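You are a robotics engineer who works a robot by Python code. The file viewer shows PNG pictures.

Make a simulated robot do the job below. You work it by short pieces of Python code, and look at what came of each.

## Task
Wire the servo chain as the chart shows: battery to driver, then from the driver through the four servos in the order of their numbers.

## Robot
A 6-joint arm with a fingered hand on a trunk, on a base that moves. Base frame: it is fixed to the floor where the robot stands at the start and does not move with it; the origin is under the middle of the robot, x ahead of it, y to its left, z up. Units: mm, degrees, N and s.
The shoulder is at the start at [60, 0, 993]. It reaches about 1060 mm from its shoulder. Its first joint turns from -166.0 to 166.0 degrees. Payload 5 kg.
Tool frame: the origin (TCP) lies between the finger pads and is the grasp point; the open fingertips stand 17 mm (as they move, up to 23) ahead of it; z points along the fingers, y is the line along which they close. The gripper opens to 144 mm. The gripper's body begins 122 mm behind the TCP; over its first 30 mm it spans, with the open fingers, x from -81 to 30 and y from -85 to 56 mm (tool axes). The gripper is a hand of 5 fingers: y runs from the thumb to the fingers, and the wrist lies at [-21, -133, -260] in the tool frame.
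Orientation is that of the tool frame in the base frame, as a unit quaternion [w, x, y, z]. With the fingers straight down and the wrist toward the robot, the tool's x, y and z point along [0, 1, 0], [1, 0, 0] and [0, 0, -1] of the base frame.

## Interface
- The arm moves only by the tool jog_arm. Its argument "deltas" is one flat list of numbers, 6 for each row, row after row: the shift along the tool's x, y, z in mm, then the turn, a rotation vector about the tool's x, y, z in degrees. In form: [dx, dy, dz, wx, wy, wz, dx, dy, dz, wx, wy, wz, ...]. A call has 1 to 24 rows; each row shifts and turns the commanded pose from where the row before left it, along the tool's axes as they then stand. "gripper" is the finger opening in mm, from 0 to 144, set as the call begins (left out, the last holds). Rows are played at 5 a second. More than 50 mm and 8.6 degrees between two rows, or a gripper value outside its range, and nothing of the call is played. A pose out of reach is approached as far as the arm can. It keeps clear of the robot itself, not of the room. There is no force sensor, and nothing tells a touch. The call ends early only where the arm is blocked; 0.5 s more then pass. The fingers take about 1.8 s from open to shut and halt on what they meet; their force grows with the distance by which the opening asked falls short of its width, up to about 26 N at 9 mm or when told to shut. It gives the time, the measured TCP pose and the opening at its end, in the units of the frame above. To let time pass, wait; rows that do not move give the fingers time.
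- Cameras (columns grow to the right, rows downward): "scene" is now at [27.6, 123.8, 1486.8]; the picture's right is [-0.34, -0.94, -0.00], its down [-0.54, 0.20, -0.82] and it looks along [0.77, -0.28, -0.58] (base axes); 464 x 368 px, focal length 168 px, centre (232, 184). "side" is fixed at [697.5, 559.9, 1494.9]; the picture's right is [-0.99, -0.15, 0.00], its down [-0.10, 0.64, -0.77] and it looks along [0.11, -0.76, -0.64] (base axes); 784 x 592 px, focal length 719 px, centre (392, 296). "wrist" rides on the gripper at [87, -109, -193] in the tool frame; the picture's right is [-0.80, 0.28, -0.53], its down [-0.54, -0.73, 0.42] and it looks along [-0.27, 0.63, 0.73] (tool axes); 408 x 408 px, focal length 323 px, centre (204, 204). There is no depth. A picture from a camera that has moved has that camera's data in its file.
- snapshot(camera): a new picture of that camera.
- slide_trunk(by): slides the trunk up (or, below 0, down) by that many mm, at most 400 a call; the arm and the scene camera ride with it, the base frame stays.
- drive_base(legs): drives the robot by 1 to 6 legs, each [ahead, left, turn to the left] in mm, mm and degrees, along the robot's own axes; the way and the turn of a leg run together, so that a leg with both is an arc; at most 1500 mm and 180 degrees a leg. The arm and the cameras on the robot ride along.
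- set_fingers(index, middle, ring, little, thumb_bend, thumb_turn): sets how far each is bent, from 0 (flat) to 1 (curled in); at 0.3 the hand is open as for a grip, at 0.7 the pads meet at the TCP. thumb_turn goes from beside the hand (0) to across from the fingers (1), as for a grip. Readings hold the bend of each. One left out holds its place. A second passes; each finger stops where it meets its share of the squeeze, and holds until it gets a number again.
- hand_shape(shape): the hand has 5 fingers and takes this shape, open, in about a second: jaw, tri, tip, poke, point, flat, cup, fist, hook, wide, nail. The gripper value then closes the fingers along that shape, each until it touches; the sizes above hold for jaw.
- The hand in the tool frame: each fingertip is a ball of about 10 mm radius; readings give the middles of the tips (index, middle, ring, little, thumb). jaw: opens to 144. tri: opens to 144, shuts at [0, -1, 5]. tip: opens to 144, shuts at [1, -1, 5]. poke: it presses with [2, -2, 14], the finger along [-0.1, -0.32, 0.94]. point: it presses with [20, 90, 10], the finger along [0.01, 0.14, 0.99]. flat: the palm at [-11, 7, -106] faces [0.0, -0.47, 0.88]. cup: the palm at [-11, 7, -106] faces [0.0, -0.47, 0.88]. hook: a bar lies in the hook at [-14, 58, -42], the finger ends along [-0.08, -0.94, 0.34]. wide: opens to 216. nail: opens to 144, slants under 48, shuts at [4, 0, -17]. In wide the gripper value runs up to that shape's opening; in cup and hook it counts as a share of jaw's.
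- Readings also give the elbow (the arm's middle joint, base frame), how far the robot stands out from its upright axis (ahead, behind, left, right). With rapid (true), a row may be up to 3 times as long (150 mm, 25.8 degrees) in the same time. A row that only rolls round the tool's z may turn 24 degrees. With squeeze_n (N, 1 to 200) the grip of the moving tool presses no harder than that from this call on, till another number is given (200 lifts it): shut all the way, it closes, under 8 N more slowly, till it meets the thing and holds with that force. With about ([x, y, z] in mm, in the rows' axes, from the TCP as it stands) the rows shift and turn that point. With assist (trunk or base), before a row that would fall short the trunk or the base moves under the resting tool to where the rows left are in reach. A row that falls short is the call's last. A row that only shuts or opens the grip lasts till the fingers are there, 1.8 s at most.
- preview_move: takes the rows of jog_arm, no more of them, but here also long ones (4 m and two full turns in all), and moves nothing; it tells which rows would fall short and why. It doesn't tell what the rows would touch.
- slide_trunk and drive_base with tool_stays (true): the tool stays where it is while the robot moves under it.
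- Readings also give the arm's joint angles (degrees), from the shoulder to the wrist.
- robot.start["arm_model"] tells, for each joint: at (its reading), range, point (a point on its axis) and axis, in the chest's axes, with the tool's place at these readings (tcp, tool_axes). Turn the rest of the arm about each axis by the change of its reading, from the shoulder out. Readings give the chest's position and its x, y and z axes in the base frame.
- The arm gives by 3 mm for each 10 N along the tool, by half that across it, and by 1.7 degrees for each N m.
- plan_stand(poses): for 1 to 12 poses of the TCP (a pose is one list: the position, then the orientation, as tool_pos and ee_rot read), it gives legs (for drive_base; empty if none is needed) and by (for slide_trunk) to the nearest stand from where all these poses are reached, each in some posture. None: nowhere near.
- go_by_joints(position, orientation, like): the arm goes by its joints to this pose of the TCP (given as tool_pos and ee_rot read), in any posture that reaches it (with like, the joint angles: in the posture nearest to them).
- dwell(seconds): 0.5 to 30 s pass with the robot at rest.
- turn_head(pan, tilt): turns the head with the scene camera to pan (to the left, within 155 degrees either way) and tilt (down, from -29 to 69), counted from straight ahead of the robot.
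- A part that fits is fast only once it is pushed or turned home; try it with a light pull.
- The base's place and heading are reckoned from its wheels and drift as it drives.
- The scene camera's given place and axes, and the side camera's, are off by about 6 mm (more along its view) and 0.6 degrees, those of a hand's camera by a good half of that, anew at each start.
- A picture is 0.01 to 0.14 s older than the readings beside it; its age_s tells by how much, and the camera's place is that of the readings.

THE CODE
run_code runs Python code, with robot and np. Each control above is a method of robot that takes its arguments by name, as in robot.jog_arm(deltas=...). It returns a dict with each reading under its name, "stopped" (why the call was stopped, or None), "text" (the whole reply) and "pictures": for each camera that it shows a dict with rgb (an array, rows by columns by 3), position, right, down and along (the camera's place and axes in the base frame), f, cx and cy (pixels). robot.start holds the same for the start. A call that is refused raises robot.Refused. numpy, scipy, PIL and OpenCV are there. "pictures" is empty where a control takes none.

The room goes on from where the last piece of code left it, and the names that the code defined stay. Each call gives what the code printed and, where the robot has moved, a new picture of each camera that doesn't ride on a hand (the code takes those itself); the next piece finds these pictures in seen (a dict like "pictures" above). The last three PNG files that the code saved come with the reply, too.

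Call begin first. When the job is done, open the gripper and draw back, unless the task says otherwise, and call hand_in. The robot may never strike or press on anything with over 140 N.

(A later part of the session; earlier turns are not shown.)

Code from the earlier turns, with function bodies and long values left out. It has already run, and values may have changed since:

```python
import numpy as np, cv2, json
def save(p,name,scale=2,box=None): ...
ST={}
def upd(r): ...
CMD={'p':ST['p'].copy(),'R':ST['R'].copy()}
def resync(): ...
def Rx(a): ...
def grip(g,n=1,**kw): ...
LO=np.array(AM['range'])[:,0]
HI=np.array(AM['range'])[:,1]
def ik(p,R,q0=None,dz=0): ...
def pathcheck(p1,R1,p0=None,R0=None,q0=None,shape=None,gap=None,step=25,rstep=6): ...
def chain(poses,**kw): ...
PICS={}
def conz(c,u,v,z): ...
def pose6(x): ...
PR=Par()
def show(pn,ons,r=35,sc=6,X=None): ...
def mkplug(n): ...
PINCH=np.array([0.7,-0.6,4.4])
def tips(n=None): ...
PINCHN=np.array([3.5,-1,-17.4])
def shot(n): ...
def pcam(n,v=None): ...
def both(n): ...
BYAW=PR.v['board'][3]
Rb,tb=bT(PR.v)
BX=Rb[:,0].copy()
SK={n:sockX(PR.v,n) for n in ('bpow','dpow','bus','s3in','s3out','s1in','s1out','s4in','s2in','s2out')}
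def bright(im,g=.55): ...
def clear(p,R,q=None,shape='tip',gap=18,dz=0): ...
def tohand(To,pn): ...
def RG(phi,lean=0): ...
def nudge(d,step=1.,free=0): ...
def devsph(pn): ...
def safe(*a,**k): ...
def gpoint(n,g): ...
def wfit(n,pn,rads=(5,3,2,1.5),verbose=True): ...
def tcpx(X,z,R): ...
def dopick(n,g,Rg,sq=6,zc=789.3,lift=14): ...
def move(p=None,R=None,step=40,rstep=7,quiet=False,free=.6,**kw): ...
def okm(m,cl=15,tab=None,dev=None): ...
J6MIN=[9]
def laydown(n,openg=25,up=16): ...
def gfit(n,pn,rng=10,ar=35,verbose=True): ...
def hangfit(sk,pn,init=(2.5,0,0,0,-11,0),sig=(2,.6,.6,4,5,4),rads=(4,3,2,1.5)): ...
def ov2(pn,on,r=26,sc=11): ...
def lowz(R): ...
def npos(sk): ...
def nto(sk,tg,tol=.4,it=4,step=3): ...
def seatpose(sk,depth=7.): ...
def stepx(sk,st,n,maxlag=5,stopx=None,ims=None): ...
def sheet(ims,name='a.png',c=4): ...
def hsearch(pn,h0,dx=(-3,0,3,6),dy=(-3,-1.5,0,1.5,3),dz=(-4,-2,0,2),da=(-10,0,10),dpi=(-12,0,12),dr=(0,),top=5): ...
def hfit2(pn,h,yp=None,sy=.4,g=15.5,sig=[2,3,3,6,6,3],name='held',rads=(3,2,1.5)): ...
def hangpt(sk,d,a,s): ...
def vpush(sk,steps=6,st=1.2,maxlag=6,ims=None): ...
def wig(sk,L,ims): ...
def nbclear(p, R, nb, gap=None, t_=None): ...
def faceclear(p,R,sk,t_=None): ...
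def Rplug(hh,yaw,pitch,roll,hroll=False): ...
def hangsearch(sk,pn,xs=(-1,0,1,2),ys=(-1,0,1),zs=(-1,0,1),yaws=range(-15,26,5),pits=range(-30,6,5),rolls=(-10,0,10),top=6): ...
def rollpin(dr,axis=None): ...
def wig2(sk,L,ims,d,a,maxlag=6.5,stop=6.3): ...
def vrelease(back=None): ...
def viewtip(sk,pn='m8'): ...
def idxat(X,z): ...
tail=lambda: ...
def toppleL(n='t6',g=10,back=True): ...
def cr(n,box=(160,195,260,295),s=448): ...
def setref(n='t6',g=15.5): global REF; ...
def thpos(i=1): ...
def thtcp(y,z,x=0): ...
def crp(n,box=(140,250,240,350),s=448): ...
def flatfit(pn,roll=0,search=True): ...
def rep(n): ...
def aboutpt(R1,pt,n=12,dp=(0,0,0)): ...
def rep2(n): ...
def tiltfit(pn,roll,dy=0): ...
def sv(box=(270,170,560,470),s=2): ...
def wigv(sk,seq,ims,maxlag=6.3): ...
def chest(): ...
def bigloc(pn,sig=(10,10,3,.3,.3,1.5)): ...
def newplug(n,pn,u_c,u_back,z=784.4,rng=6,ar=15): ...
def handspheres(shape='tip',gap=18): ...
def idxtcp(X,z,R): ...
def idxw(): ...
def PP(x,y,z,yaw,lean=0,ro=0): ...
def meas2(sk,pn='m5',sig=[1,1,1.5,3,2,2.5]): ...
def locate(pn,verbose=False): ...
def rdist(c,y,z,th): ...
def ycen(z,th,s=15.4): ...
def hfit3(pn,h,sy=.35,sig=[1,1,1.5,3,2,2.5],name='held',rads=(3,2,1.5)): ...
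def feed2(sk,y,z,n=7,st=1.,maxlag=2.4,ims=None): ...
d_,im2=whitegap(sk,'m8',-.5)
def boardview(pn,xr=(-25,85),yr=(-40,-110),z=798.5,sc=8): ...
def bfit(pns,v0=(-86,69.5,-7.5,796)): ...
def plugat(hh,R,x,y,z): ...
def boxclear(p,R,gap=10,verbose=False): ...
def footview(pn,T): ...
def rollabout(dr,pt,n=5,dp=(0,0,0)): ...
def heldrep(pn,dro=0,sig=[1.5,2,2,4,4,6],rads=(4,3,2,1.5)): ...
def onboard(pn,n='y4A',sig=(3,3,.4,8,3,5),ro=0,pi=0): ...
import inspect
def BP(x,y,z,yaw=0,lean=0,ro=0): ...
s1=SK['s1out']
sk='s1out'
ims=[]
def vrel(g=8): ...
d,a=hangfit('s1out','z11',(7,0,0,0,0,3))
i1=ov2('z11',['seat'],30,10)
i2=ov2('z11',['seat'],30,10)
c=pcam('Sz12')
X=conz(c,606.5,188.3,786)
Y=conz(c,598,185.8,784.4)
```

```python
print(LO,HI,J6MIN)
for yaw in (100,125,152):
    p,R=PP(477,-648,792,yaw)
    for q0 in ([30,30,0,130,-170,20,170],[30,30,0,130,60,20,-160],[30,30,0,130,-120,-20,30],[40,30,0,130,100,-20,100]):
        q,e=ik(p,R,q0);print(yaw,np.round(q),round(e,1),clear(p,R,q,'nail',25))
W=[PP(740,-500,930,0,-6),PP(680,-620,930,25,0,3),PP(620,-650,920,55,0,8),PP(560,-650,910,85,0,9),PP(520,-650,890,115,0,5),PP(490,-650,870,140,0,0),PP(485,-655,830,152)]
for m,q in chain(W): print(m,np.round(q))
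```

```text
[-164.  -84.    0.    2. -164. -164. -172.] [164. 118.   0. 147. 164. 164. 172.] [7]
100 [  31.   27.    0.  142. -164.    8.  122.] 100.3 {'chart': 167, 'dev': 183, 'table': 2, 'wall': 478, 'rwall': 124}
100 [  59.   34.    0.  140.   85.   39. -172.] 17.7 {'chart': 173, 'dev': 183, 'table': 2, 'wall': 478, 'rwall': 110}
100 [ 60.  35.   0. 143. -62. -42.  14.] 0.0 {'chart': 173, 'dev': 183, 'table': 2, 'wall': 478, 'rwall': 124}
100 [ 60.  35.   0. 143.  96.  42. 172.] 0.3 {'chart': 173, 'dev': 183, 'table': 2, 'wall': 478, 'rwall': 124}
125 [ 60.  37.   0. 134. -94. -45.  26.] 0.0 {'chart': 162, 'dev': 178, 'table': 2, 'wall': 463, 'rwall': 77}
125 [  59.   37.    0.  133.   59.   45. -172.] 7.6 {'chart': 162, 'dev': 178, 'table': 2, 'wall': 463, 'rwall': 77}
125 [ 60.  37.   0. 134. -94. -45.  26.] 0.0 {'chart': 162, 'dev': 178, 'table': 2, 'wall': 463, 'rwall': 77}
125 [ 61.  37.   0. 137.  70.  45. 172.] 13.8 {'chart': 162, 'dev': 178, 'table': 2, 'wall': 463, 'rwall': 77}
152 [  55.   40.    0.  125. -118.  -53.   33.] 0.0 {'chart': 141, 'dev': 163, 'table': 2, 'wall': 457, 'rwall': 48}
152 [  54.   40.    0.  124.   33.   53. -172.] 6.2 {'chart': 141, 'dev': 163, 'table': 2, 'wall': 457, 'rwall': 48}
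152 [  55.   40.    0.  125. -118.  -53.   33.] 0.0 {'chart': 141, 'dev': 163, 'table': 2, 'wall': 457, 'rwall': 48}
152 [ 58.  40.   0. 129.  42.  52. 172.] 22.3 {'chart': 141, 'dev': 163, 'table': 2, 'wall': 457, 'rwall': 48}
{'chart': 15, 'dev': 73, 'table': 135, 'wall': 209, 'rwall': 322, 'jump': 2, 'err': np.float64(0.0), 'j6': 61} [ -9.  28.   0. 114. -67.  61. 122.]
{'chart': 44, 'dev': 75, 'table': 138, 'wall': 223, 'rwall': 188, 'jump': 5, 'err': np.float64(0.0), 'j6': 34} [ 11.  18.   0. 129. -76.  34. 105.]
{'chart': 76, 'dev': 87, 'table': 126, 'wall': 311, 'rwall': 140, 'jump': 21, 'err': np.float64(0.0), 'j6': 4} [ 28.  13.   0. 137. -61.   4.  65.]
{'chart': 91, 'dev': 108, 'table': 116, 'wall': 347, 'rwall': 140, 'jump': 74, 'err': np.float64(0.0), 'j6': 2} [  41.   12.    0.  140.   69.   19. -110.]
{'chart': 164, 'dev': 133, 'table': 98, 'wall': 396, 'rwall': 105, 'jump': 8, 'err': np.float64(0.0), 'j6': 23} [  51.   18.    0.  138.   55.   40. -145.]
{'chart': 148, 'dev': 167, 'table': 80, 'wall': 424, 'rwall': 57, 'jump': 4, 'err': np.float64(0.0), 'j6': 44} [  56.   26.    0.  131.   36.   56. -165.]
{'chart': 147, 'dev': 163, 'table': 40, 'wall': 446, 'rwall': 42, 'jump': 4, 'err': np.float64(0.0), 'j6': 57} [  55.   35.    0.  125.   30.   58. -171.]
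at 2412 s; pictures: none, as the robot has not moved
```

```python
for ro in (12,16,20):
    W=[PP(740,-500,930,0,-6),PP(680,-620,920,25,0,ro*.6),PP(630,-650,900,45,0,ro),PP(600,-650,890,65,0,ro),PP(570,-650,880,85,0,ro*.8),PP(520,-650,870,115,0,4),PP(490,-650,850,135,0,0),PP(482,-652,815,145),PP(477,-648,792,145)]
    print(ro)
    for m,q in chain(W,step=12,rstep=3): print('  ',{k:m[k] for k in ('chart','table','rwall','jump','err','j6')},np.round(q))
```

```text
12
   {'chart': 12, 'table': 135, 'rwall': 322, 'jump': 1, 'err': np.float64(0.0), 'j6': 61} [ -9.  28.   0. 114. -67.  61. 122.]
   {'chart': 40, 'table': 127, 'rwall': 181, 'jump': 3, 'err': np.float64(0.0), 'j6': 31} [ 13.  19.   0. 127. -67.  31.  96.]
   {'chart': 86, 'table': 105, 'rwall': 137, 'jump': 8, 'err': np.float64(0.0), 'j6': 12} [ 25.  18.   0. 132. -54.  12.  66.]
   {'chart': 80, 'table': 95, 'rwall': 136, 'jump': 35, 'err': np.float64(0.0), 'j6': 3} [ 32.  17.   0. 136.  51.   5. -59.]
   {'chart': 94, 'table': 86, 'rwall': 140, 'jump': 21, 'err': np.float64(0.0), 'j6': 6} [  39.   18.    0.  138.   82.   18. -122.]
   {'chart': 146, 'table': 78, 'rwall': 103, 'jump': 4, 'err': np.float64(0.0), 'j6': 20} [  52.   22.    0.  137.   60.   40. -152.]
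   {'chart': 152, 'table': 60, 'rwall': 62, 'jump': 2, 'err': np.float64(0.0), 'j6': 42} [  57.   29.    0.  132.   43.   52. -166.]
   {'chart': 148, 'table': 25, 'rwall': 49, 'jump': 2, 'err': np.float64(0.1), 'j6': 52} [  56.   36.    0.  127.   38.   53. -172.]
   {'chart': 145, 'table': 2, 'rwall': 51, 'jump': 2, 'err': np.float64(5.3), 'j6': 51} [  56.   39.    0.  126.   39.   51. -172.]
16
   {'chart': 12, 'table': 135, 'rwall': 322, 'jump': 1, 'err': np.float64(0.0), 'j6': 61} [ -9.  28.   0. 114. -67.  61. 122.]
   {'chart': 40, 'table': 126, 'rwall': 178, 'jump': 5, 'err': np.float64(0.0), 'j6': 31} [ 14.  20.   0. 125. -61.  31.  89.]
   {'chart': 99, 'table': 103, 'rwall': 132, 'jump': 11, 'err': np.float64(0.0), 'j6': 16} [ 26.  19.   0. 129. -32.  16.  41.]
   {'chart': 89, 'table': 93, 'rwall': 132, 'jump': 12, 'err': np.float64(0.0), 'j6': 10} [ 32.  18.   0. 132.  14.  10. -26.]
   {'chart': 95, 'table': 84, 'rwall': 138, 'jump': 14, 'err': np.float64(0.0), 'j6': 10} [  38.   18.    0.  136.   65.   16. -104.]
   {'chart': 142, 'table': 78, 'rwall': 103, 'jump': 7, 'err': np.float64(0.0), 'j6': 18} [  52.   22.    0.  137.   60.   40. -152.]
   {'chart': 152, 'table': 60, 'rwall': 62, 'jump': 2, 'err': np.float64(0.0), 'j6': 42} [  57.   29.    0.  132.   43.   52. -166.]
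   {'chart': 148, 'table': 25, 'rwall': 49, 'jump': 2, 'err': np.float64(0.1), 'j6': 52} [  56.   36.    0.  127.   38.   53. -172.]
   {'chart': 145, 'table': 2, 'rwall': 51, 'jump': 2, 'err': np.float64(5.3), 'j6': 51} [  56.   39.    0.  126.   39.   51. -172.]
20
   {'chart': 12, 'table': 135, 'rwall': 322, 'jump': 1, 'err': np.float64(0.0), 'j6': 61} [ -9.  28.   0. 114. -67.  61. 122.]
   {'chart': 40, 'table': 125, 'rwall': 174, 'jump': 6, 'err': np.float64(0.0), 'j6': 31} [ 15.  20.   0. 124. -54.  31.  82.]
   {'chart': 113, 'table': 101, 'rwall': 128, 'jump': 8, 'err': np.float64(0.0), 'j6': 21} [ 27.  20.   0. 126. -22.  21.  27.]
   {'chart': 96, 'table': 91, 'rwall': 129, 'jump': 7, 'err': np.float64(0.0), 'j6': 17} [ 31.  20.   0. 129.   4.  17. -18.]
   {'chart': 98, 'table': 83, 'rwall': 136, 'jump': 10, 'err': np.float64(0.0), 'j6': 15} [ 37.  19.   0. 134.  47.  16. -84.]
   {'chart': 137, 'table': 78, 'rwall': 103, 'jump': 11, 'err': np.float64(0.0), 'j6': 18} [  52.   22.    0.  137.   60.   40. -152.]
   {'chart': 152, 'table': 60, 'rwall': 62, 'jump': 2, 'err': np.float64(0.0), 'j6': 42} [  57.   29.    0.  132.   43.   52. -166.]
   {'chart': 148, 'table': 25, 'rwall': 49, 'jump': 2, 'err': np.float64(0.1), 'j6': 52} [  56.   36.    0.  127.   38.   53. -172.]
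   {'chart': 145, 'table': 2, 'rwall': 51, 'jump': 2, 'err': np.float64(5.3), 'j6': 51} [  56.   39.    0.  126.   39.   51. -172.]
at 2412 s; pictures: none, as the robot has not moved
```

```python
ro=19
TOB=[PP(740,-500,930,0,-6),PP(680,-620,920,25,0,ro*.6),PP(630,-650,900,45,0,ro),PP(600,-650,890,65,0,ro),PP(570,-650,880,85,0,ro*.8),PP(520,-650,870,115,0,4),PP(492,-660,850,132,0,0),PP(488,-660,825,137)]
safe(TOB,cl=8,step=20,rstep=3)
both('z13')
PR.add('y4B',[466,-642,784.4,152,0,0],[6,6,.01,15,.01,.01]);mkplug('y4B');gfit('y4B','z13',9,15)
print(PR.v['y4B']);save(bright(show('z13',['y4B'],40,8),.8),'a.png',1);save(PICS['z13']['rgb'],'b.png',2)
```

```text
at [ 491.5 -661.7  808. ] err [ 0.3 -0.   0.4] [0.3 0.2 0.1] gap 25.9 J [57.4, 33.7, 0.0, 129.0, 42.7, 51.7, -168.7]
  search [ 459.1 -642.9  784.4  151.     0.     0. ] 843.0
  y4B @ z13 [ 459.1 -643.3  784.4  148.9   -0.     0. ]
[ 459.1 -643.3  784.4  148.9   -0.     0. ]
at 2428 s; pictures: scene, side, a.png, b.png
```

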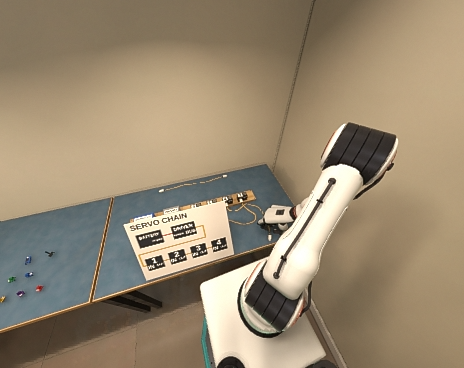

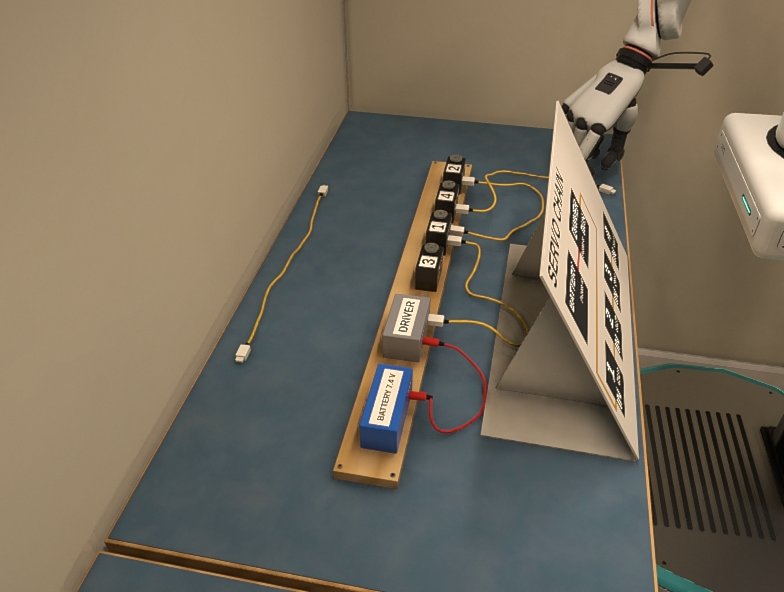

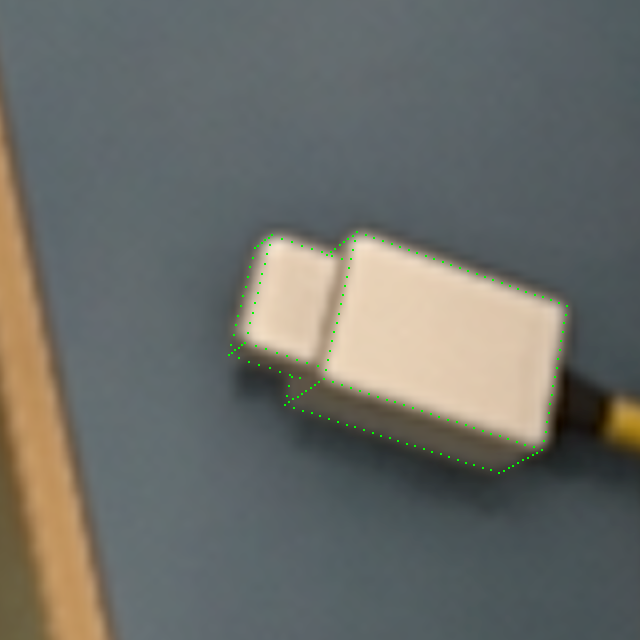

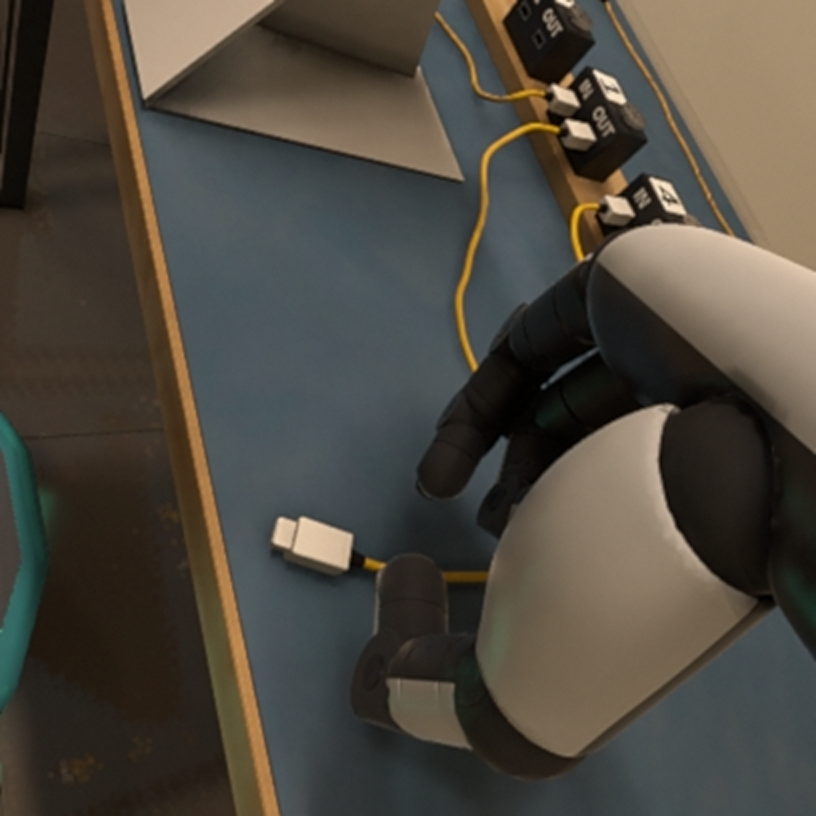

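```python
for yw in (137,139,141,143):
    R=RG(yw);q,e=ik(tcpx(gpoint('y4B',16),788.3,R),R);print(yw,np.round(q,1),round(e,1))
R=RG(139);move(tcpx(gpoint('y4B',22),806,R),R,step=10,quiet=True)
shot('w1');wfit('y4B','w1')
h0,ims=dopick('y4B',16,R,zc=788.3)
im=heldrep('z14',sig=[1.5,2,2,4,4,6]);save(im,'a.png',1)
```

```text
137 [  57.8   39.     0.   128.7   46.1   48.1 -172. ] 6.4
139 [  57.5   39.2    0.   128.1   44.2   48.7 -172. ] 6.2
141 [  57.1   39.4    0.   127.4   42.3   49.4 -172. ] 6.2
143 [  56.8   39.6    0.   126.8   40.4   50.  -172. ] 6.2
  y4B @ w1 [ 459.1 -643.7  784.4  148.9    0.     0. ]
ball z 790.6 790.8 gap 8.6 [[5.5, 14.4, -16.2], [2.5, -16.7, -18.1]]
  y4B @ g0 [ 458.4 -642.7  784.4  148.8    0.     0. ]
in hand [22.2  2.7  9.4  9.5  1.3 -0.4]
  held@ g1 [22.6, 2.7, 9.7, 8.1, 1.8, 0.4] +- [0.2, 0.3, 0.5, 0.7, 0.9, 1.0] gap 8.6
  held@ z14 [22.4, 2.5, 9.3, 8.2, 2.0, 0.3] +- [0.3, 0.4, 0.6, 0.7, 1.0, 1.1] gap 8.6
   world ang [150.8   1.2   0.6] pos [-274.1  -56.   796.9] lag [ 0.7 -1.2  2. ]
at 2436 s; pictures: scene, side, a.png
```

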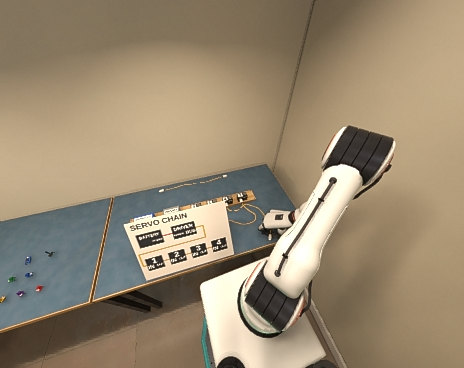

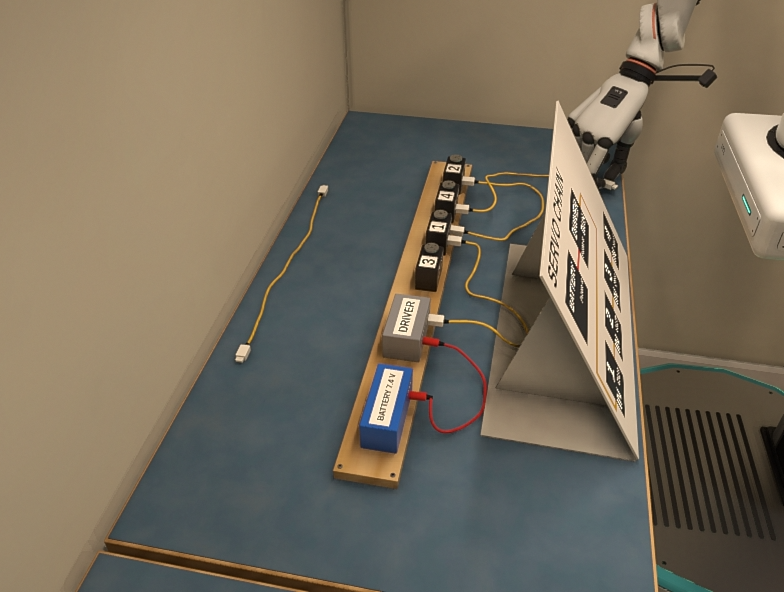

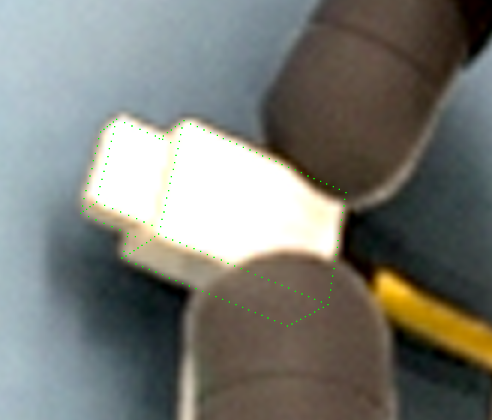

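```python
W=[PP(490,-650,812,128),PP(510,-630,812,113),PP(525,-605,808,102),PP(525,-605,793,102)]
for m,q in chain(W,step=12,rstep=3): print('  ',{k:m[k] for k in ('chart','table','rwall','jump','err','j6')},np.round(q))
safe(W[:3],cl=8,step=10,rstep=2.5)
im=heldrep('z15',sig=[1.5,2,2,4,4,6])
im2=laydown('y4B');sheet([im,cv2.resize(im2,(492,420))],'a.png',2)
```

```text
{'chart': 155, 'table': 14, 'rwall': 59, 'jump': 3, 'err': np.float64(2.5), 'j6': 47} [  57.   34.    0.  133.   56.   47. -172.]
   {'chart': 148, 'table': 22, 'rwall': 79, 'jump': 4, 'err': np.float64(5.5), 'j6': 41} [  53.   32.    0.  138.   78.   41. -172.]
   {'chart': 129, 'table': 18, 'rwall': 128, 'jump': 5, 'err': np.float64(13.9), 'j6': 37} [  47.   31.    0.  142.   96.   37. -172.]
   {'chart': 130, 'table': 3, 'rwall': 151, 'jump': 2, 'err': np.float64(18.2), 'j6': 37} [  47.   34.    0.  140.   96.   37. -172.]
{'chart': 157, 'dev': 166, 'table': 17, 'wall': 448, 'rwall': 63, 'jump': 7, 'err': np.float64(1.7), 'j6': 47} [  57.5   34.2    0.   133.    56.2   46.6 -172. ]
{'chart': 148, 'dev': 153, 'table': 22, 'wall': 439, 'rwall': 86, 'jump': 7, 'err': np.float64(5.5), 'j6': 41} [  53.1   31.8    0.   138.5   77.7   41.  -172. ]
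{'chart': 129, 'dev': 138, 'table': 18, 'wall': 433, 'rwall': 138, 'jump': 9, 'err': np.float64(13.9), 'j6': 37} [  47.1   30.6    0.   142.    95.9   37.4 -172. ]
NOT MOVED
Traceback (most recent call last):
  File "code488", line 3, in <module>
    safe(W[:3],cl=8,step=10,rstep=2.5)
    ~~~~^^^^^^^^^^^^^^^^^^^^^^^^^^^^^^
  File "code78", line 4, in safe
    if not _safe(*a,**k): raise Halt('safe')
                          ^^^^^^^^^^^^^^^^^^
Halt: safe
at 2436 s; pictures: none, as the robot has not moved
```

```python
LO0=LO.copy();LO[6]=-260
q00=np.array(ST['r']['joint angles'])
for yaw in (95,110,125):
    print('yaw',yaw)
    for y in (-580,-620,-660,-700):
        row=[]
        for x in (500,530,560,590,620):
            p,R=PP(x,y,789,yaw);q,e=ik(p,R,q00);row.append('%4d %3d %4d|%3d'%(q[4],q[5],q[6],min(clear(p,R,q,'nail',25)['rwall'],clear(p,R,q,'nail',25)['chart'])))
        print('  ',y,'   '.join(row))
LO[:]=LO0
print(robot.start['arm_model'])
```

```text
yaw 95
   -580  113  43 -190|107    122  44 -193|109    126  42 -190|104    127  39 -186| 82    128  37 -182| 61
   -620  112  43 -193|147    115  42 -189|147    117  40 -185|127    118  38 -181|108    119  35 -177| 92
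   -660  103  41 -186|124    106  40 -183|126    108  38 -179|128    109  36 -175|130    109  34 -171|127
   -700   94  40 -179| 84     97  39 -176| 86     98  37 -172| 88     99  36 -169| 90    100  34 -165| 91
yaw 110
   -580  100  43 -192|100    102  42 -188|103    103  40 -184|111    103  39 -179|114    103  37 -174| 96
   -620   91  42 -186|133     92  41 -182|135     94  40 -178|136     94  38 -173|138     94  37 -169|129
   -660   81  41 -179| 93     83  41 -176| 95     84  40 -172| 96     85  39 -168| 98     85  38 -163|100
   -700   73  42 -173| 53     74  41 -169| 55     75  41 -166| 57     76  40 -162| 58     76  39 -158| 60
yaw 125
   -580   80  42 -185| 93     80  42 -181| 96     81  41 -177|104     80  40 -172|116     80  40 -167|128
   -620   70  43 -179|107     71  43 -176|108     72  42 -172|110     72  42 -167|112     71  41 -163|114
   -660   61  45 -174| 67     63  44 -171| 68     63  44 -167| 70     64  44 -163| 72     63  43 -159| 74
   -700   54  47 -169| 27     55  47 -166| 28     56  46 -163| 30     56  46 -159| 32     56  46 -156| 34
{'at': [61.73, -2.86, 0.0, 120.31, 26.35, 60.34, -101.95], 'range': [[-164.0, 164.0], [-84.0, 118.0], [0.0, 0.0], [2.0, 147.0], [-164.0, 164.0], [-164.0, 164.0], [-172.0, 172.0]], 'point': [[59.8, 0.4, -171.4], [59.8, 0.4, 0.3], [57.3, 5.1, 106.2], [69.9, -18.3, 355.5], [133.6, -136.8, 329.8], [250.9, -354.9, 201.3], [293.1, -354.9, 145.4]], 'axis': [[0.0002, -0.0004, -1.0], [0.8807, 0.4737, 0.0], [0.0, 0.0, 0.0], [0.8807, 0.4737, 0.0], [0.4204, -0.7817, -0.4606], [0.9775, -0.1793, 0.1107], [0.602, -0.0004, -0.7985]], 'slides': [False, False, False, False, False, False, False], 'tcp': [384.3, -333.7, -58.9], 'tool_axes': [[0.0001, 1.0, -0.0004], [1.0, -0.0001, 0.0002], [0.0002, -0.0004, -1.0]]}
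at 2436 s; pictures: none, as the robot has not moved
```

```python
W=[PP(495,-662,815,134),PP(540,-675,818,125),PP(585,-682,812,113)]
for m,q in chain(W,step=12,rstep=3): print('  ',{k:m[k] for k in ('chart','table','rwall','jump','err','j6')},np.round(q))
safe(W,cl=8,step=10,rstep=2.5)
im=heldrep('z15',sig=[1.5,2,2,4,4,6])
im2=laydown('y4B');sheet([im,cv2.resize(im2,(492,420))],'a.png',2)
```

```text
{'chart': 158, 'table': 16, 'rwall': 52, 'jump': 2, 'err': np.float64(1.2), 'j6': 50} [  57.   35.    0.  129.   48.   50. -170.]
   {'chart': 175, 'table': 25, 'rwall': 52, 'jump': 2, 'err': np.float64(0.0), 'j6': 47} [  54.   36.    0.  126.   57.   47. -164.]
   {'chart': 193, 'table': 22, 'rwall': 58, 'jump': 4, 'err': np.float64(0.0), 'j6': 41} [  49.   37.    0.  125.   72.   41. -161.]
at [ 586.2 -684.4  795.2] err [-1.1  0.4  0.6] [-0.1 -0.1 -0.2] gap 8.6 J [49.3, 36.9, 0.0, 125.7, 73.1, 40.9, -161.2]
  held@ z15 [22.3, 2.2, 9.1, 7.6, 1.4, -0.5] +- [0.3, 0.4, 0.6, 0.7, 1.0, 1.0] gap 8.6
   world ang [123.7   1.6  -0.6] pos [-155.1  -71.7  803.8] lag [-0.4  0.1  0.2]
  y4B @ g4 [ 574.4 -665.5  784.4  119.3   -0.     0. ]
at 2444 s; pictures: scene, side, a.png
```

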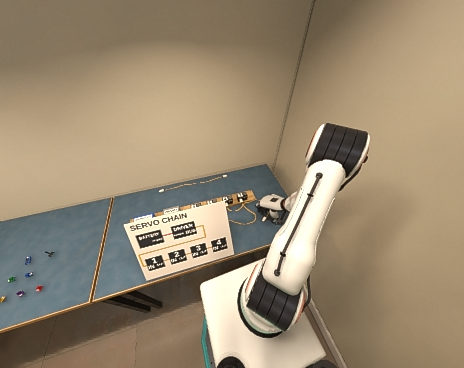

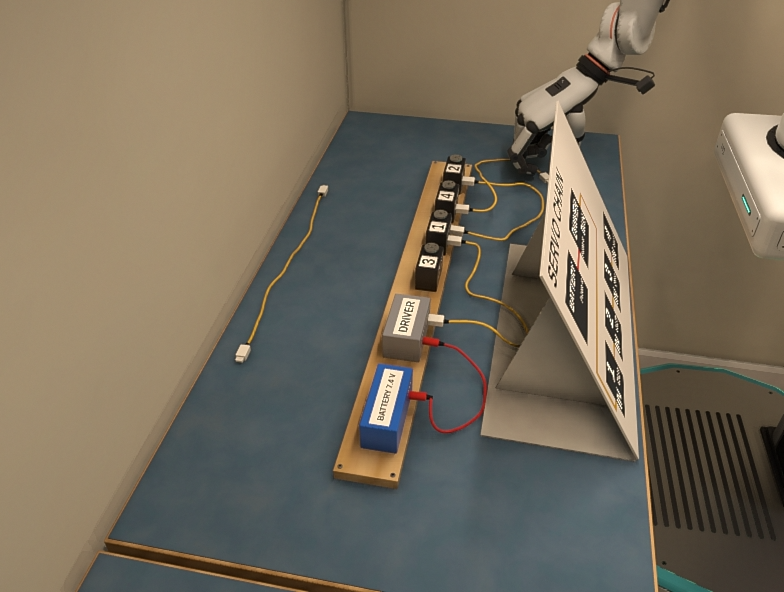

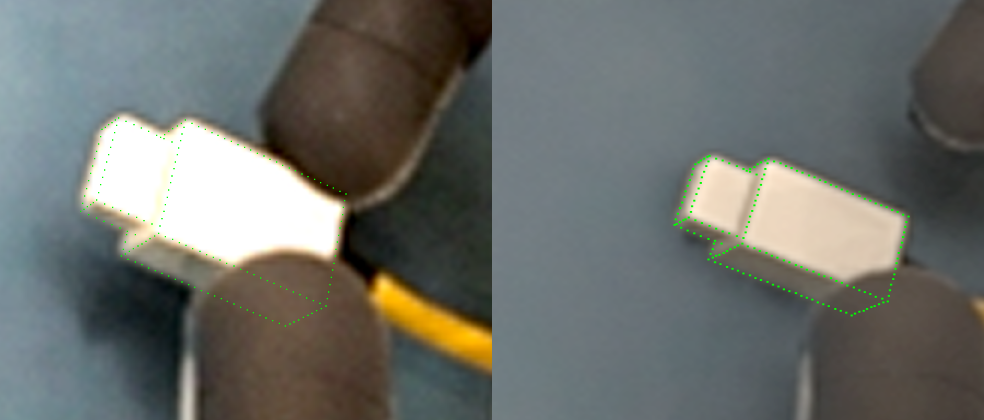

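```python
W=[PP(590,-680,860,108,0,4),PP(590,-660,885,85,0,16),PP(610,-650,895,65,0,20),PP(640,-650,905,45,0,20),PP(690,-610,920,20,0,22),PP(715,-540,900,BYAW,0,30)]
for m,q in chain(W,step=12,rstep=3): print('  ',{k:m[k] for k in ('chart','table','rwall','dev','jump','err','j6')},np.round(q))
sk='s4in';Rd=RG(BYAW)@Rx(30)
for up in (40,20,0):
    p=SK[sk]+Rb@[-16.5,-1.3,2.6]-Rd@PINCHN-Rd[:,2]*up;print(up,boxclear(p,Rd,22),clear(p,Rd,None,'nail',22))
safe(W,cl=8,step=20,rstep=3)
grip(22,n=2)
both('z16');save(PICS['z16']['rgb'],'a.png',2)
```

```text
   {'chart': 200, 'table': 26, 'rwall': 75, 'dev': 80, 'jump': 4, 'err': np.float64(0.0), 'j6': 35} [  46.   28.    0.  128.   66.   35. -142.]
   {'chart': 126, 'table': 70, 'rwall': 96, 'dev': 85, 'jump': 11, 'err': np.float64(0.0), 'j6': 18} [ 36.  20.   0. 130.  40.  18. -77.]
   {'chart': 98, 'table': 89, 'rwall': 135, 'dev': 85, 'jump': 9, 'err': np.float64(0.0), 'j6': 16} [ 30.  20.   0. 128.   2.  18. -16.]
   {'chart': 99, 'table': 98, 'rwall': 129, 'dev': 83, 'jump': 7, 'err': np.float64(0.0), 'j6': 18} [ 26.  21.   0. 124. -22.  22.  27.]
   {'chart': 123, 'table': 108, 'rwall': 133, 'dev': 64, 'jump': 5, 'err': np.float64(0.0), 'j6': 24} [ 17.  23.   0. 117. -32.  38.  61.]
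   {'chart': 107, 'table': 94, 'rwall': 181, 'dev': 36, 'jump': 2, 'err': np.float64(0.0), 'j6': 39} [ 11.  28.   0. 113. -23.  45.  79.]
40 (np.float64(7.0), [4.0, 21.0, -17.0]) {'chart': 84, 'dev': 5, 'table': 50, 'wall': 197, 'rwall': 279}
20 (np.float64(3.6), [3.0, 60.0, -55.0]) {'chart': 73, 'dev': 4, 'table': 33, 'wall': 197, 'rwall': 289}
0 (np.float64(4.6), [4.0, 43.0, -28.0]) {'chart': 60, 'dev': 4, 'table': 15, 'wall': 197, 'rwall': 299}
at [ 711.9 -530.5  885.6] err [-0.1  1.5  1.2] [-0.1  0.3 -0.2] gap 25.4 J [11.2, 27.7, 0.0, 112.9, -23.0, 45.4, 78.8]
at 2457 s; pictures: scene, side, a.png
```

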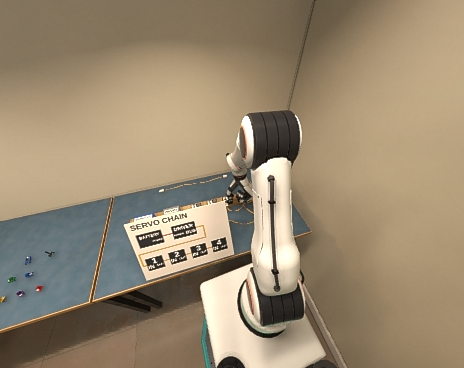

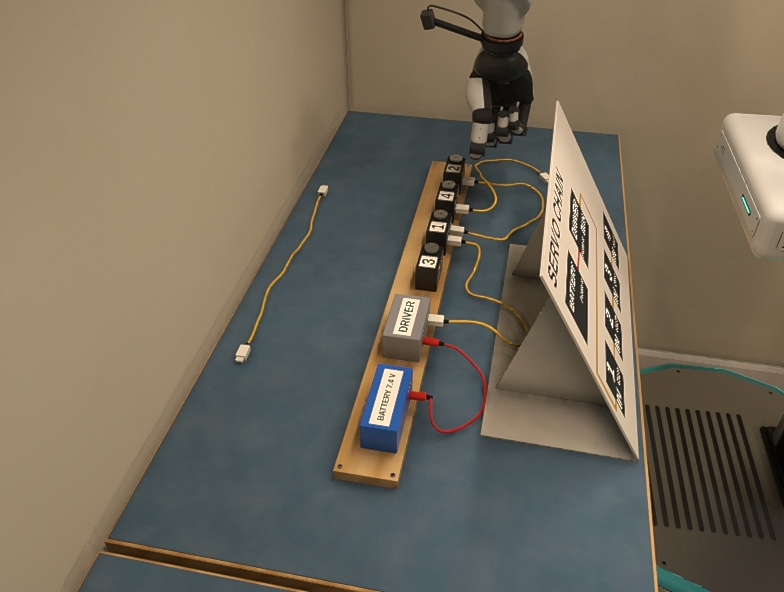

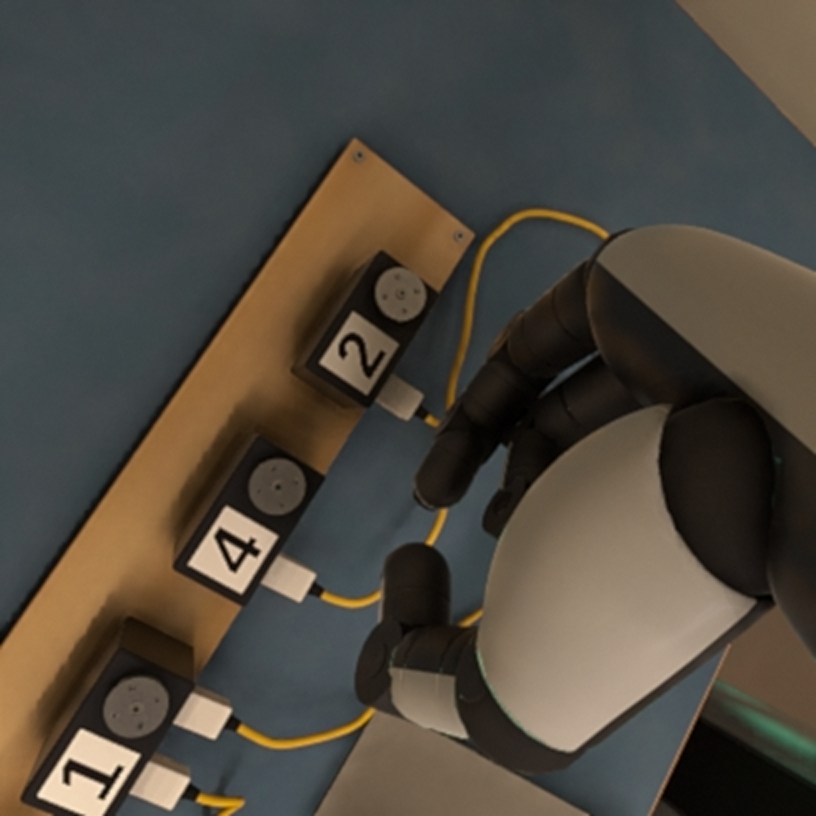

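```python
W=[(SK[sk]+Rb@[-21,-1.3,2.6]-Rd@PINCHN-Rd[:,2]*up,Rd) for up in (50,25)]
safe(W,cl=4,step=10,rstep=3,dev=3)
both('z17');locate('z17');devsph('z17');print(np.round(PR.v['dp_z17'],1))
d,a=hangfit(sk,'z17',(6.8,0,0,2,0,0));ims=[ov2('z17',['seat'],36,8)]
n,q=nto(sk,np.array([-18.5,-1.3,2.6])-Rb.T@Rd[:,2]*12)
n,q=nto(sk,(-16.8,-1.3,2.6),tol=.3);devsph(n);d,a=hangfit(sk,n,np.r_[d,a]);ims.append(ov2(n,['seat'],36,8))
print(tips(),tohand(pose6(PR.v['seat']),n))
sheet(ims,'a.png',2);save(PICS[n]['rgb'],'b.png',2)
```

```text
at [ 715.3 -497.9  824.8] err [-1.  -0.8 -1.3] [ 0.3 -0.3  0. ] gap 21.8 J [7.6, 34.8, 0.0, 112.8, -22.1, 37.3, 86.4]
[-0.3  1.2  0.2  0.   0.1  0.1]
  s4in z17 tip [6.7, 0.2, -0.0] ang [2.5, 0.8, -0.9] +- [0.4, 0.4, 0.6, 1.4, 4.8, 2.2]
 pinch [-18.8  -7.2  12.7] lag [ 0.9 -0.9  1. ]
 pinch [-16.4  -0.9   2.7] lag [ 0.8 -1.2 -0.5]
  s4in k470 tip [6.3, -0.4, 0.1] ang [1.3, -1.0, -1.5] +- [0.6, 0.3, 0.6, 1.1, 4.7, 1.6]
[[  2.7  22.4 -16. ]
 [  3.4 -22.1 -16.8]] [ 19.2  -0.1  14.9   1.5  -0.  -31.7]
at 2465 s; pictures: scene, side, a.png, b.png
```

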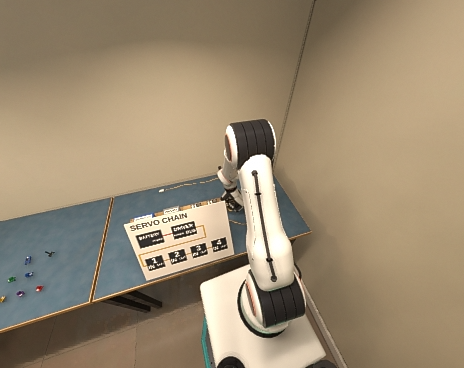

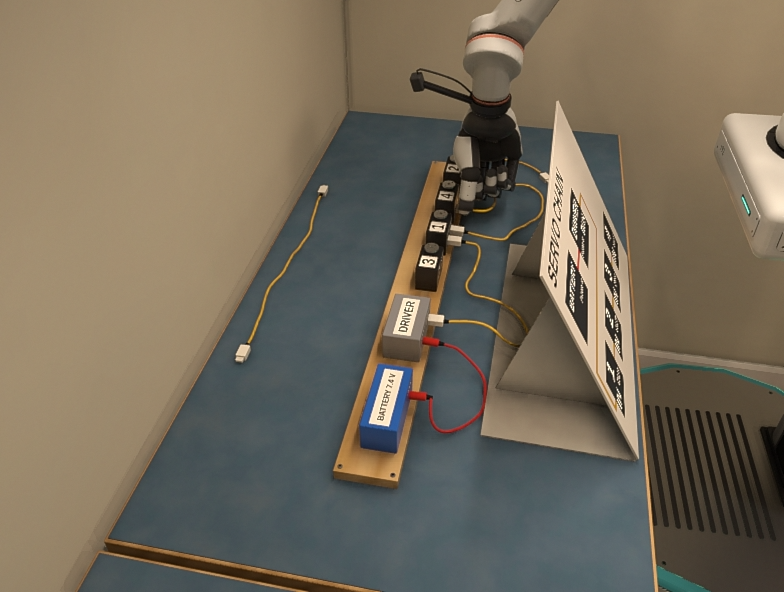

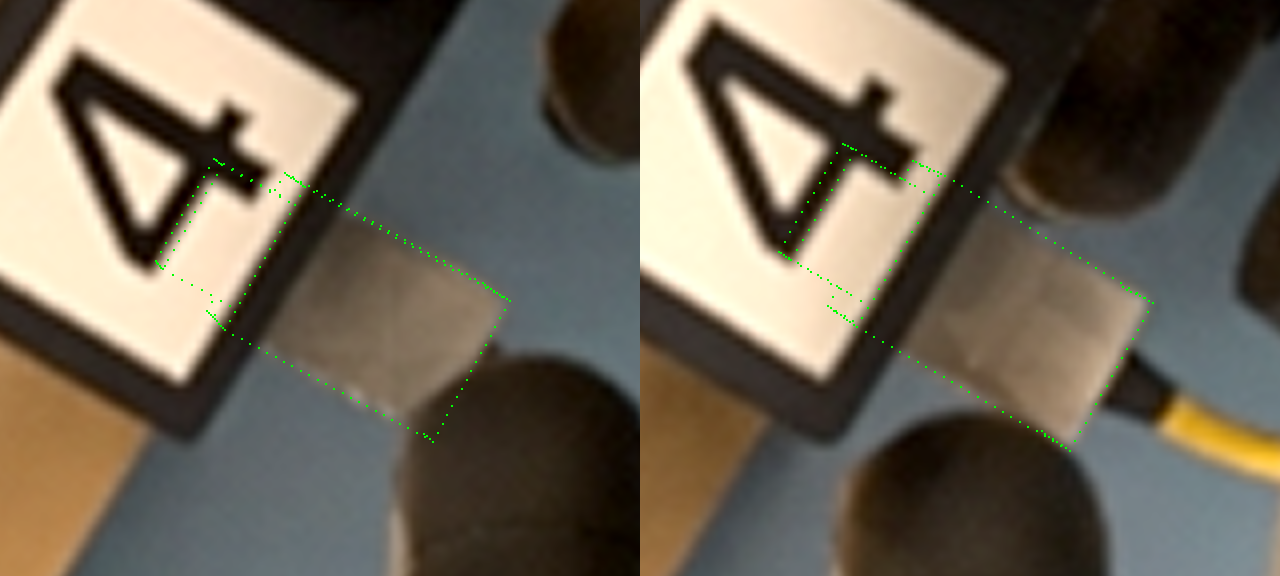

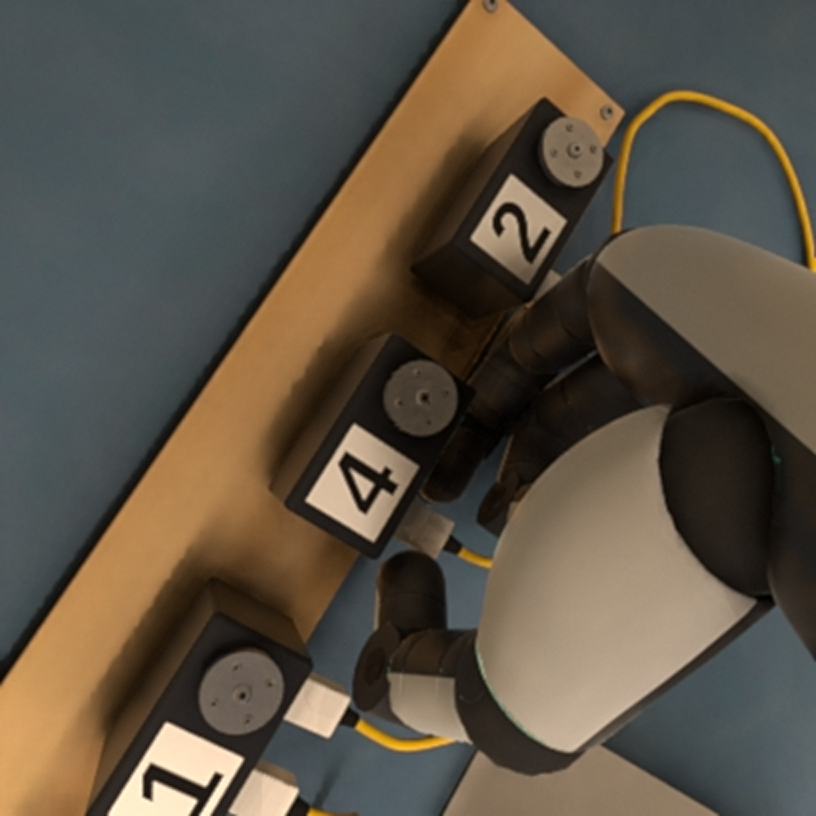

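```python
n,q=nto(sk,(-16.5,-1.6,3.4),tol=.3)
grip(0,n=4,squeeze_n=7)
n,q=npos(sk);devsph(n);d,a=hangfit(sk,n,np.r_[6.7,0,0,a]);ims=[ov2(n,['seat'],30,9)]
print(q,ST['r']['finger_gap'],tips().tolist(),np.round(tohand(pose6(PR.v['seat']),n),1),'lag',np.round(Rb.T@(ST['p']-CMD['p']),1))
grip(0,n=3,squeeze_n=13)
n,q=npos(sk);devsph(n);d,a=hangfit(sk,n,np.r_[6.7,0,0,a]);ims.append(ov2(n,['seat'],30,9))
print(q,ST['r']['finger_gap'],tips().tolist(),np.round(tohand(pose6(PR.v['seat']),n),1),'lag',np.round(Rb.T@(ST['p']-CMD['p']),1))
sheet(ims,'a.png',2)
```

```text
pinch [-16.4  -1.7   3.3] lag [ 0.9 -1.3  0.8]
  s4in k476 tip [6.3, 0.3, -0.0] ang [3.6, -0.7, -1.4] +- [0.6, 0.3, 0.6, 1.0, 4.8, 2.4]
[-16.2  -1.6   3. ] 14.1 [[4.2, 15.9, -14.8], [2.7, -19.1, -18.5]] [ 19.    0.7  14.    3.4   1.3 -31.5] lag [ 0.9 -1.3  0.8]
  s4in k477 tip [6.3, 0.0, -0.0] ang [2.5, -0.5, -1.7] +- [0.6, 0.3, 0.6, 1.1, 4.8, 2.5]
[-16.2  -1.7   3.2] 12.2 [[4.5, 15.1, -15.5], [3.6, -18.4, -18.2]] [ 19.    0.5  13.8   2.3   1.  -31.9] lag [ 1.  -1.3  1. ]
at 2469 s; pictures: scene, side, a.png
```

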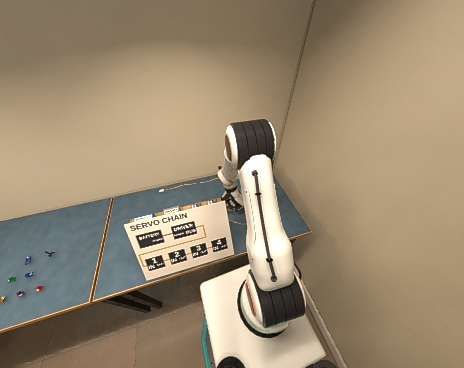

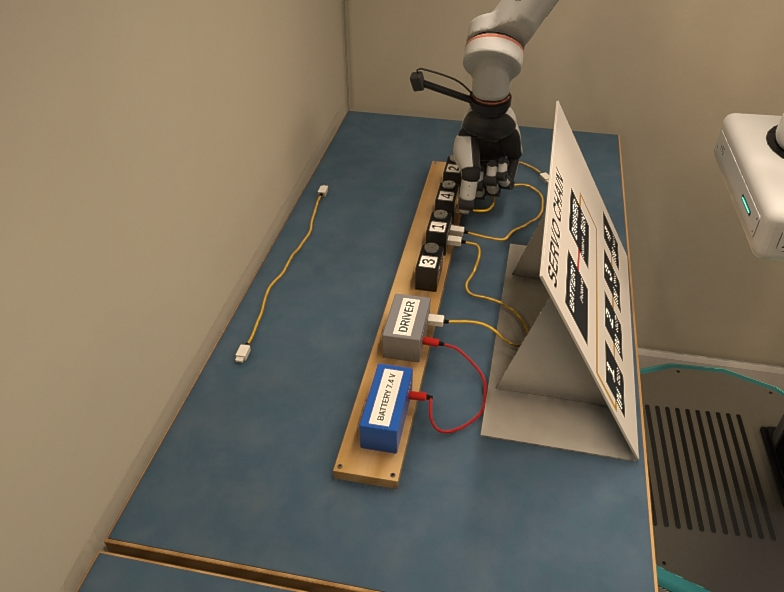

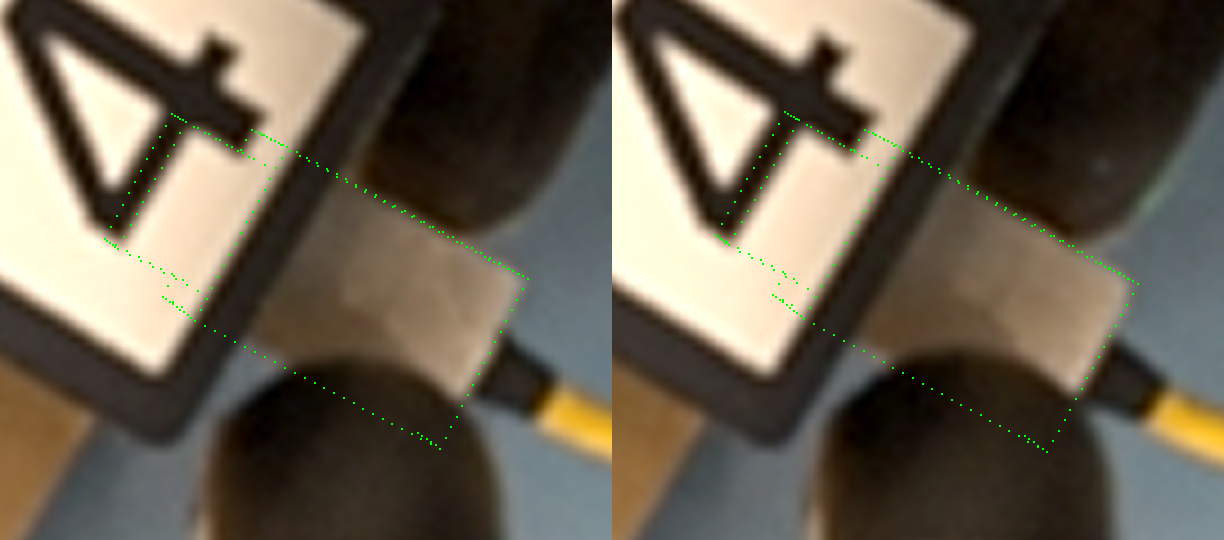

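```python
PR.v['held']=np.array([19.4,.5,13.8,2.3,1,-31.5])
ims=[];stepx(sk,-1.1,8,maxlag=5.5,ims=ims)
sheet(ims,'a.png',4)
```

```text
k478 pinch [-16.5  -2.    3.3] tip [ 6.4 -0.3  0.1] lag [ 2.  -0.5  1.2] gap 12.0
k479 pinch [-17.3  -2.1   3.9] tip [ 5.6 -0.4  0.6] lag [ 2.6 -0.6  1.5] gap 10.2
k480 pinch [-17.5  -2.1   3.9] tip [ 5.4 -0.4  0.7] lag [ 3.5 -0.2  2.5] gap 9.8
k481 pinch [-19.2  -2.    4.2] tip [ 3.7 -0.3  1. ] lag [ 2.6 -1.   1.5] gap 9.1
k482 pinch [-19.2  -2.2   4.3] tip [ 3.7 -0.5  1.1] lag [ 3.7 -1.1  1.4] gap 8.7
k483 pinch [-19.5  -2.4   4.7] tip [ 3.4 -0.7  1.5] lag [ 4.6 -1.3  1.9] gap 8.6
k484 pinch [-20.3  -2.5   5.4] tip [ 2.6 -0.8  2.2] lag [ 6.2 -0.   2.8] gap 8.3
at 2473 s; pictures: scene, side, a.png
```

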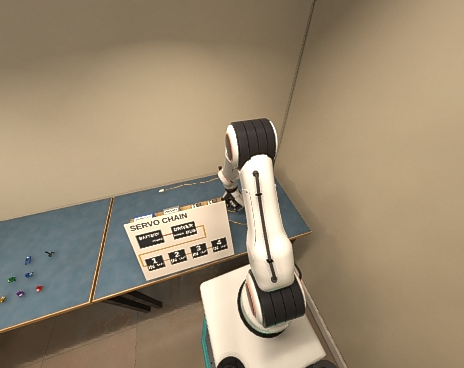

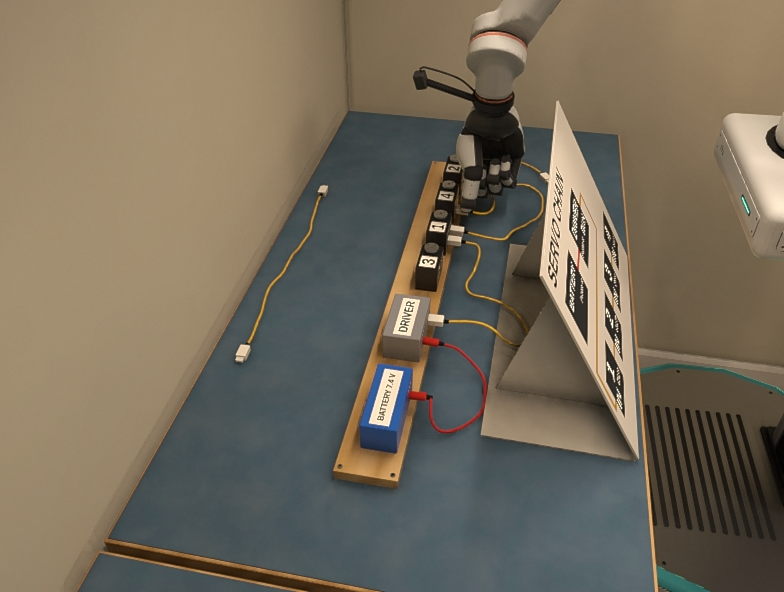

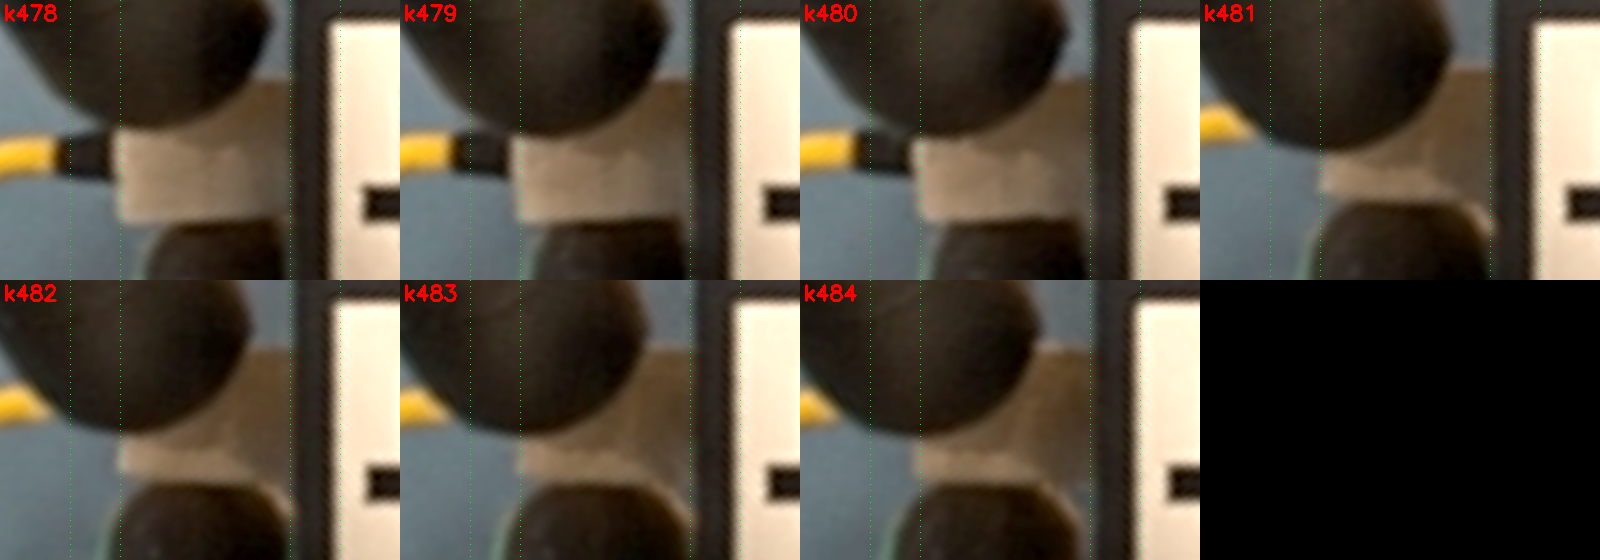

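```python
print(tips().tolist(),[np.round(PICS[k]['tips'],1).tolist() for k in ('k478','k479','k481')])
ims=[crp('k484',(160,226,252,318),552)]
nudge([4.5,0,0],1.5);grip(21,n=3)
n,q=npos(sk);devsph(n);d,a=hangfit(sk,n,(6.5,0,0,-2,0,0));ims.append(cv2.resize(ov2(n,['seat'],30,9),(552,552)));print(q,Rb.T@(ST['p']-CMD['p']))
sheet(ims,'a.png',2)
```

```text
[[5.1, 13.3, -16.5], [4.3, -16.0, -17.8]] [[[4.5, 15.1, -15.5], [3.6, -18.4, -18.2]], [[4.0, 14.5, -16.4], [4.2, -18.4, -17.5]], [[5.6, 13.5, -16.0], [4.3, -16.0, -17.8]]]
  s4in k485 tip [6.9, 0.5, -0.0] ang [-0.3, 0.3, -2.5] +- [0.5, 0.3, 0.6, 1.2, 4.8, 1.5]
[-19.2  -2.2   2.7] [ 1.1 -0.9  0.5]
at 2476 s; pictures: scene, side, a.png
```

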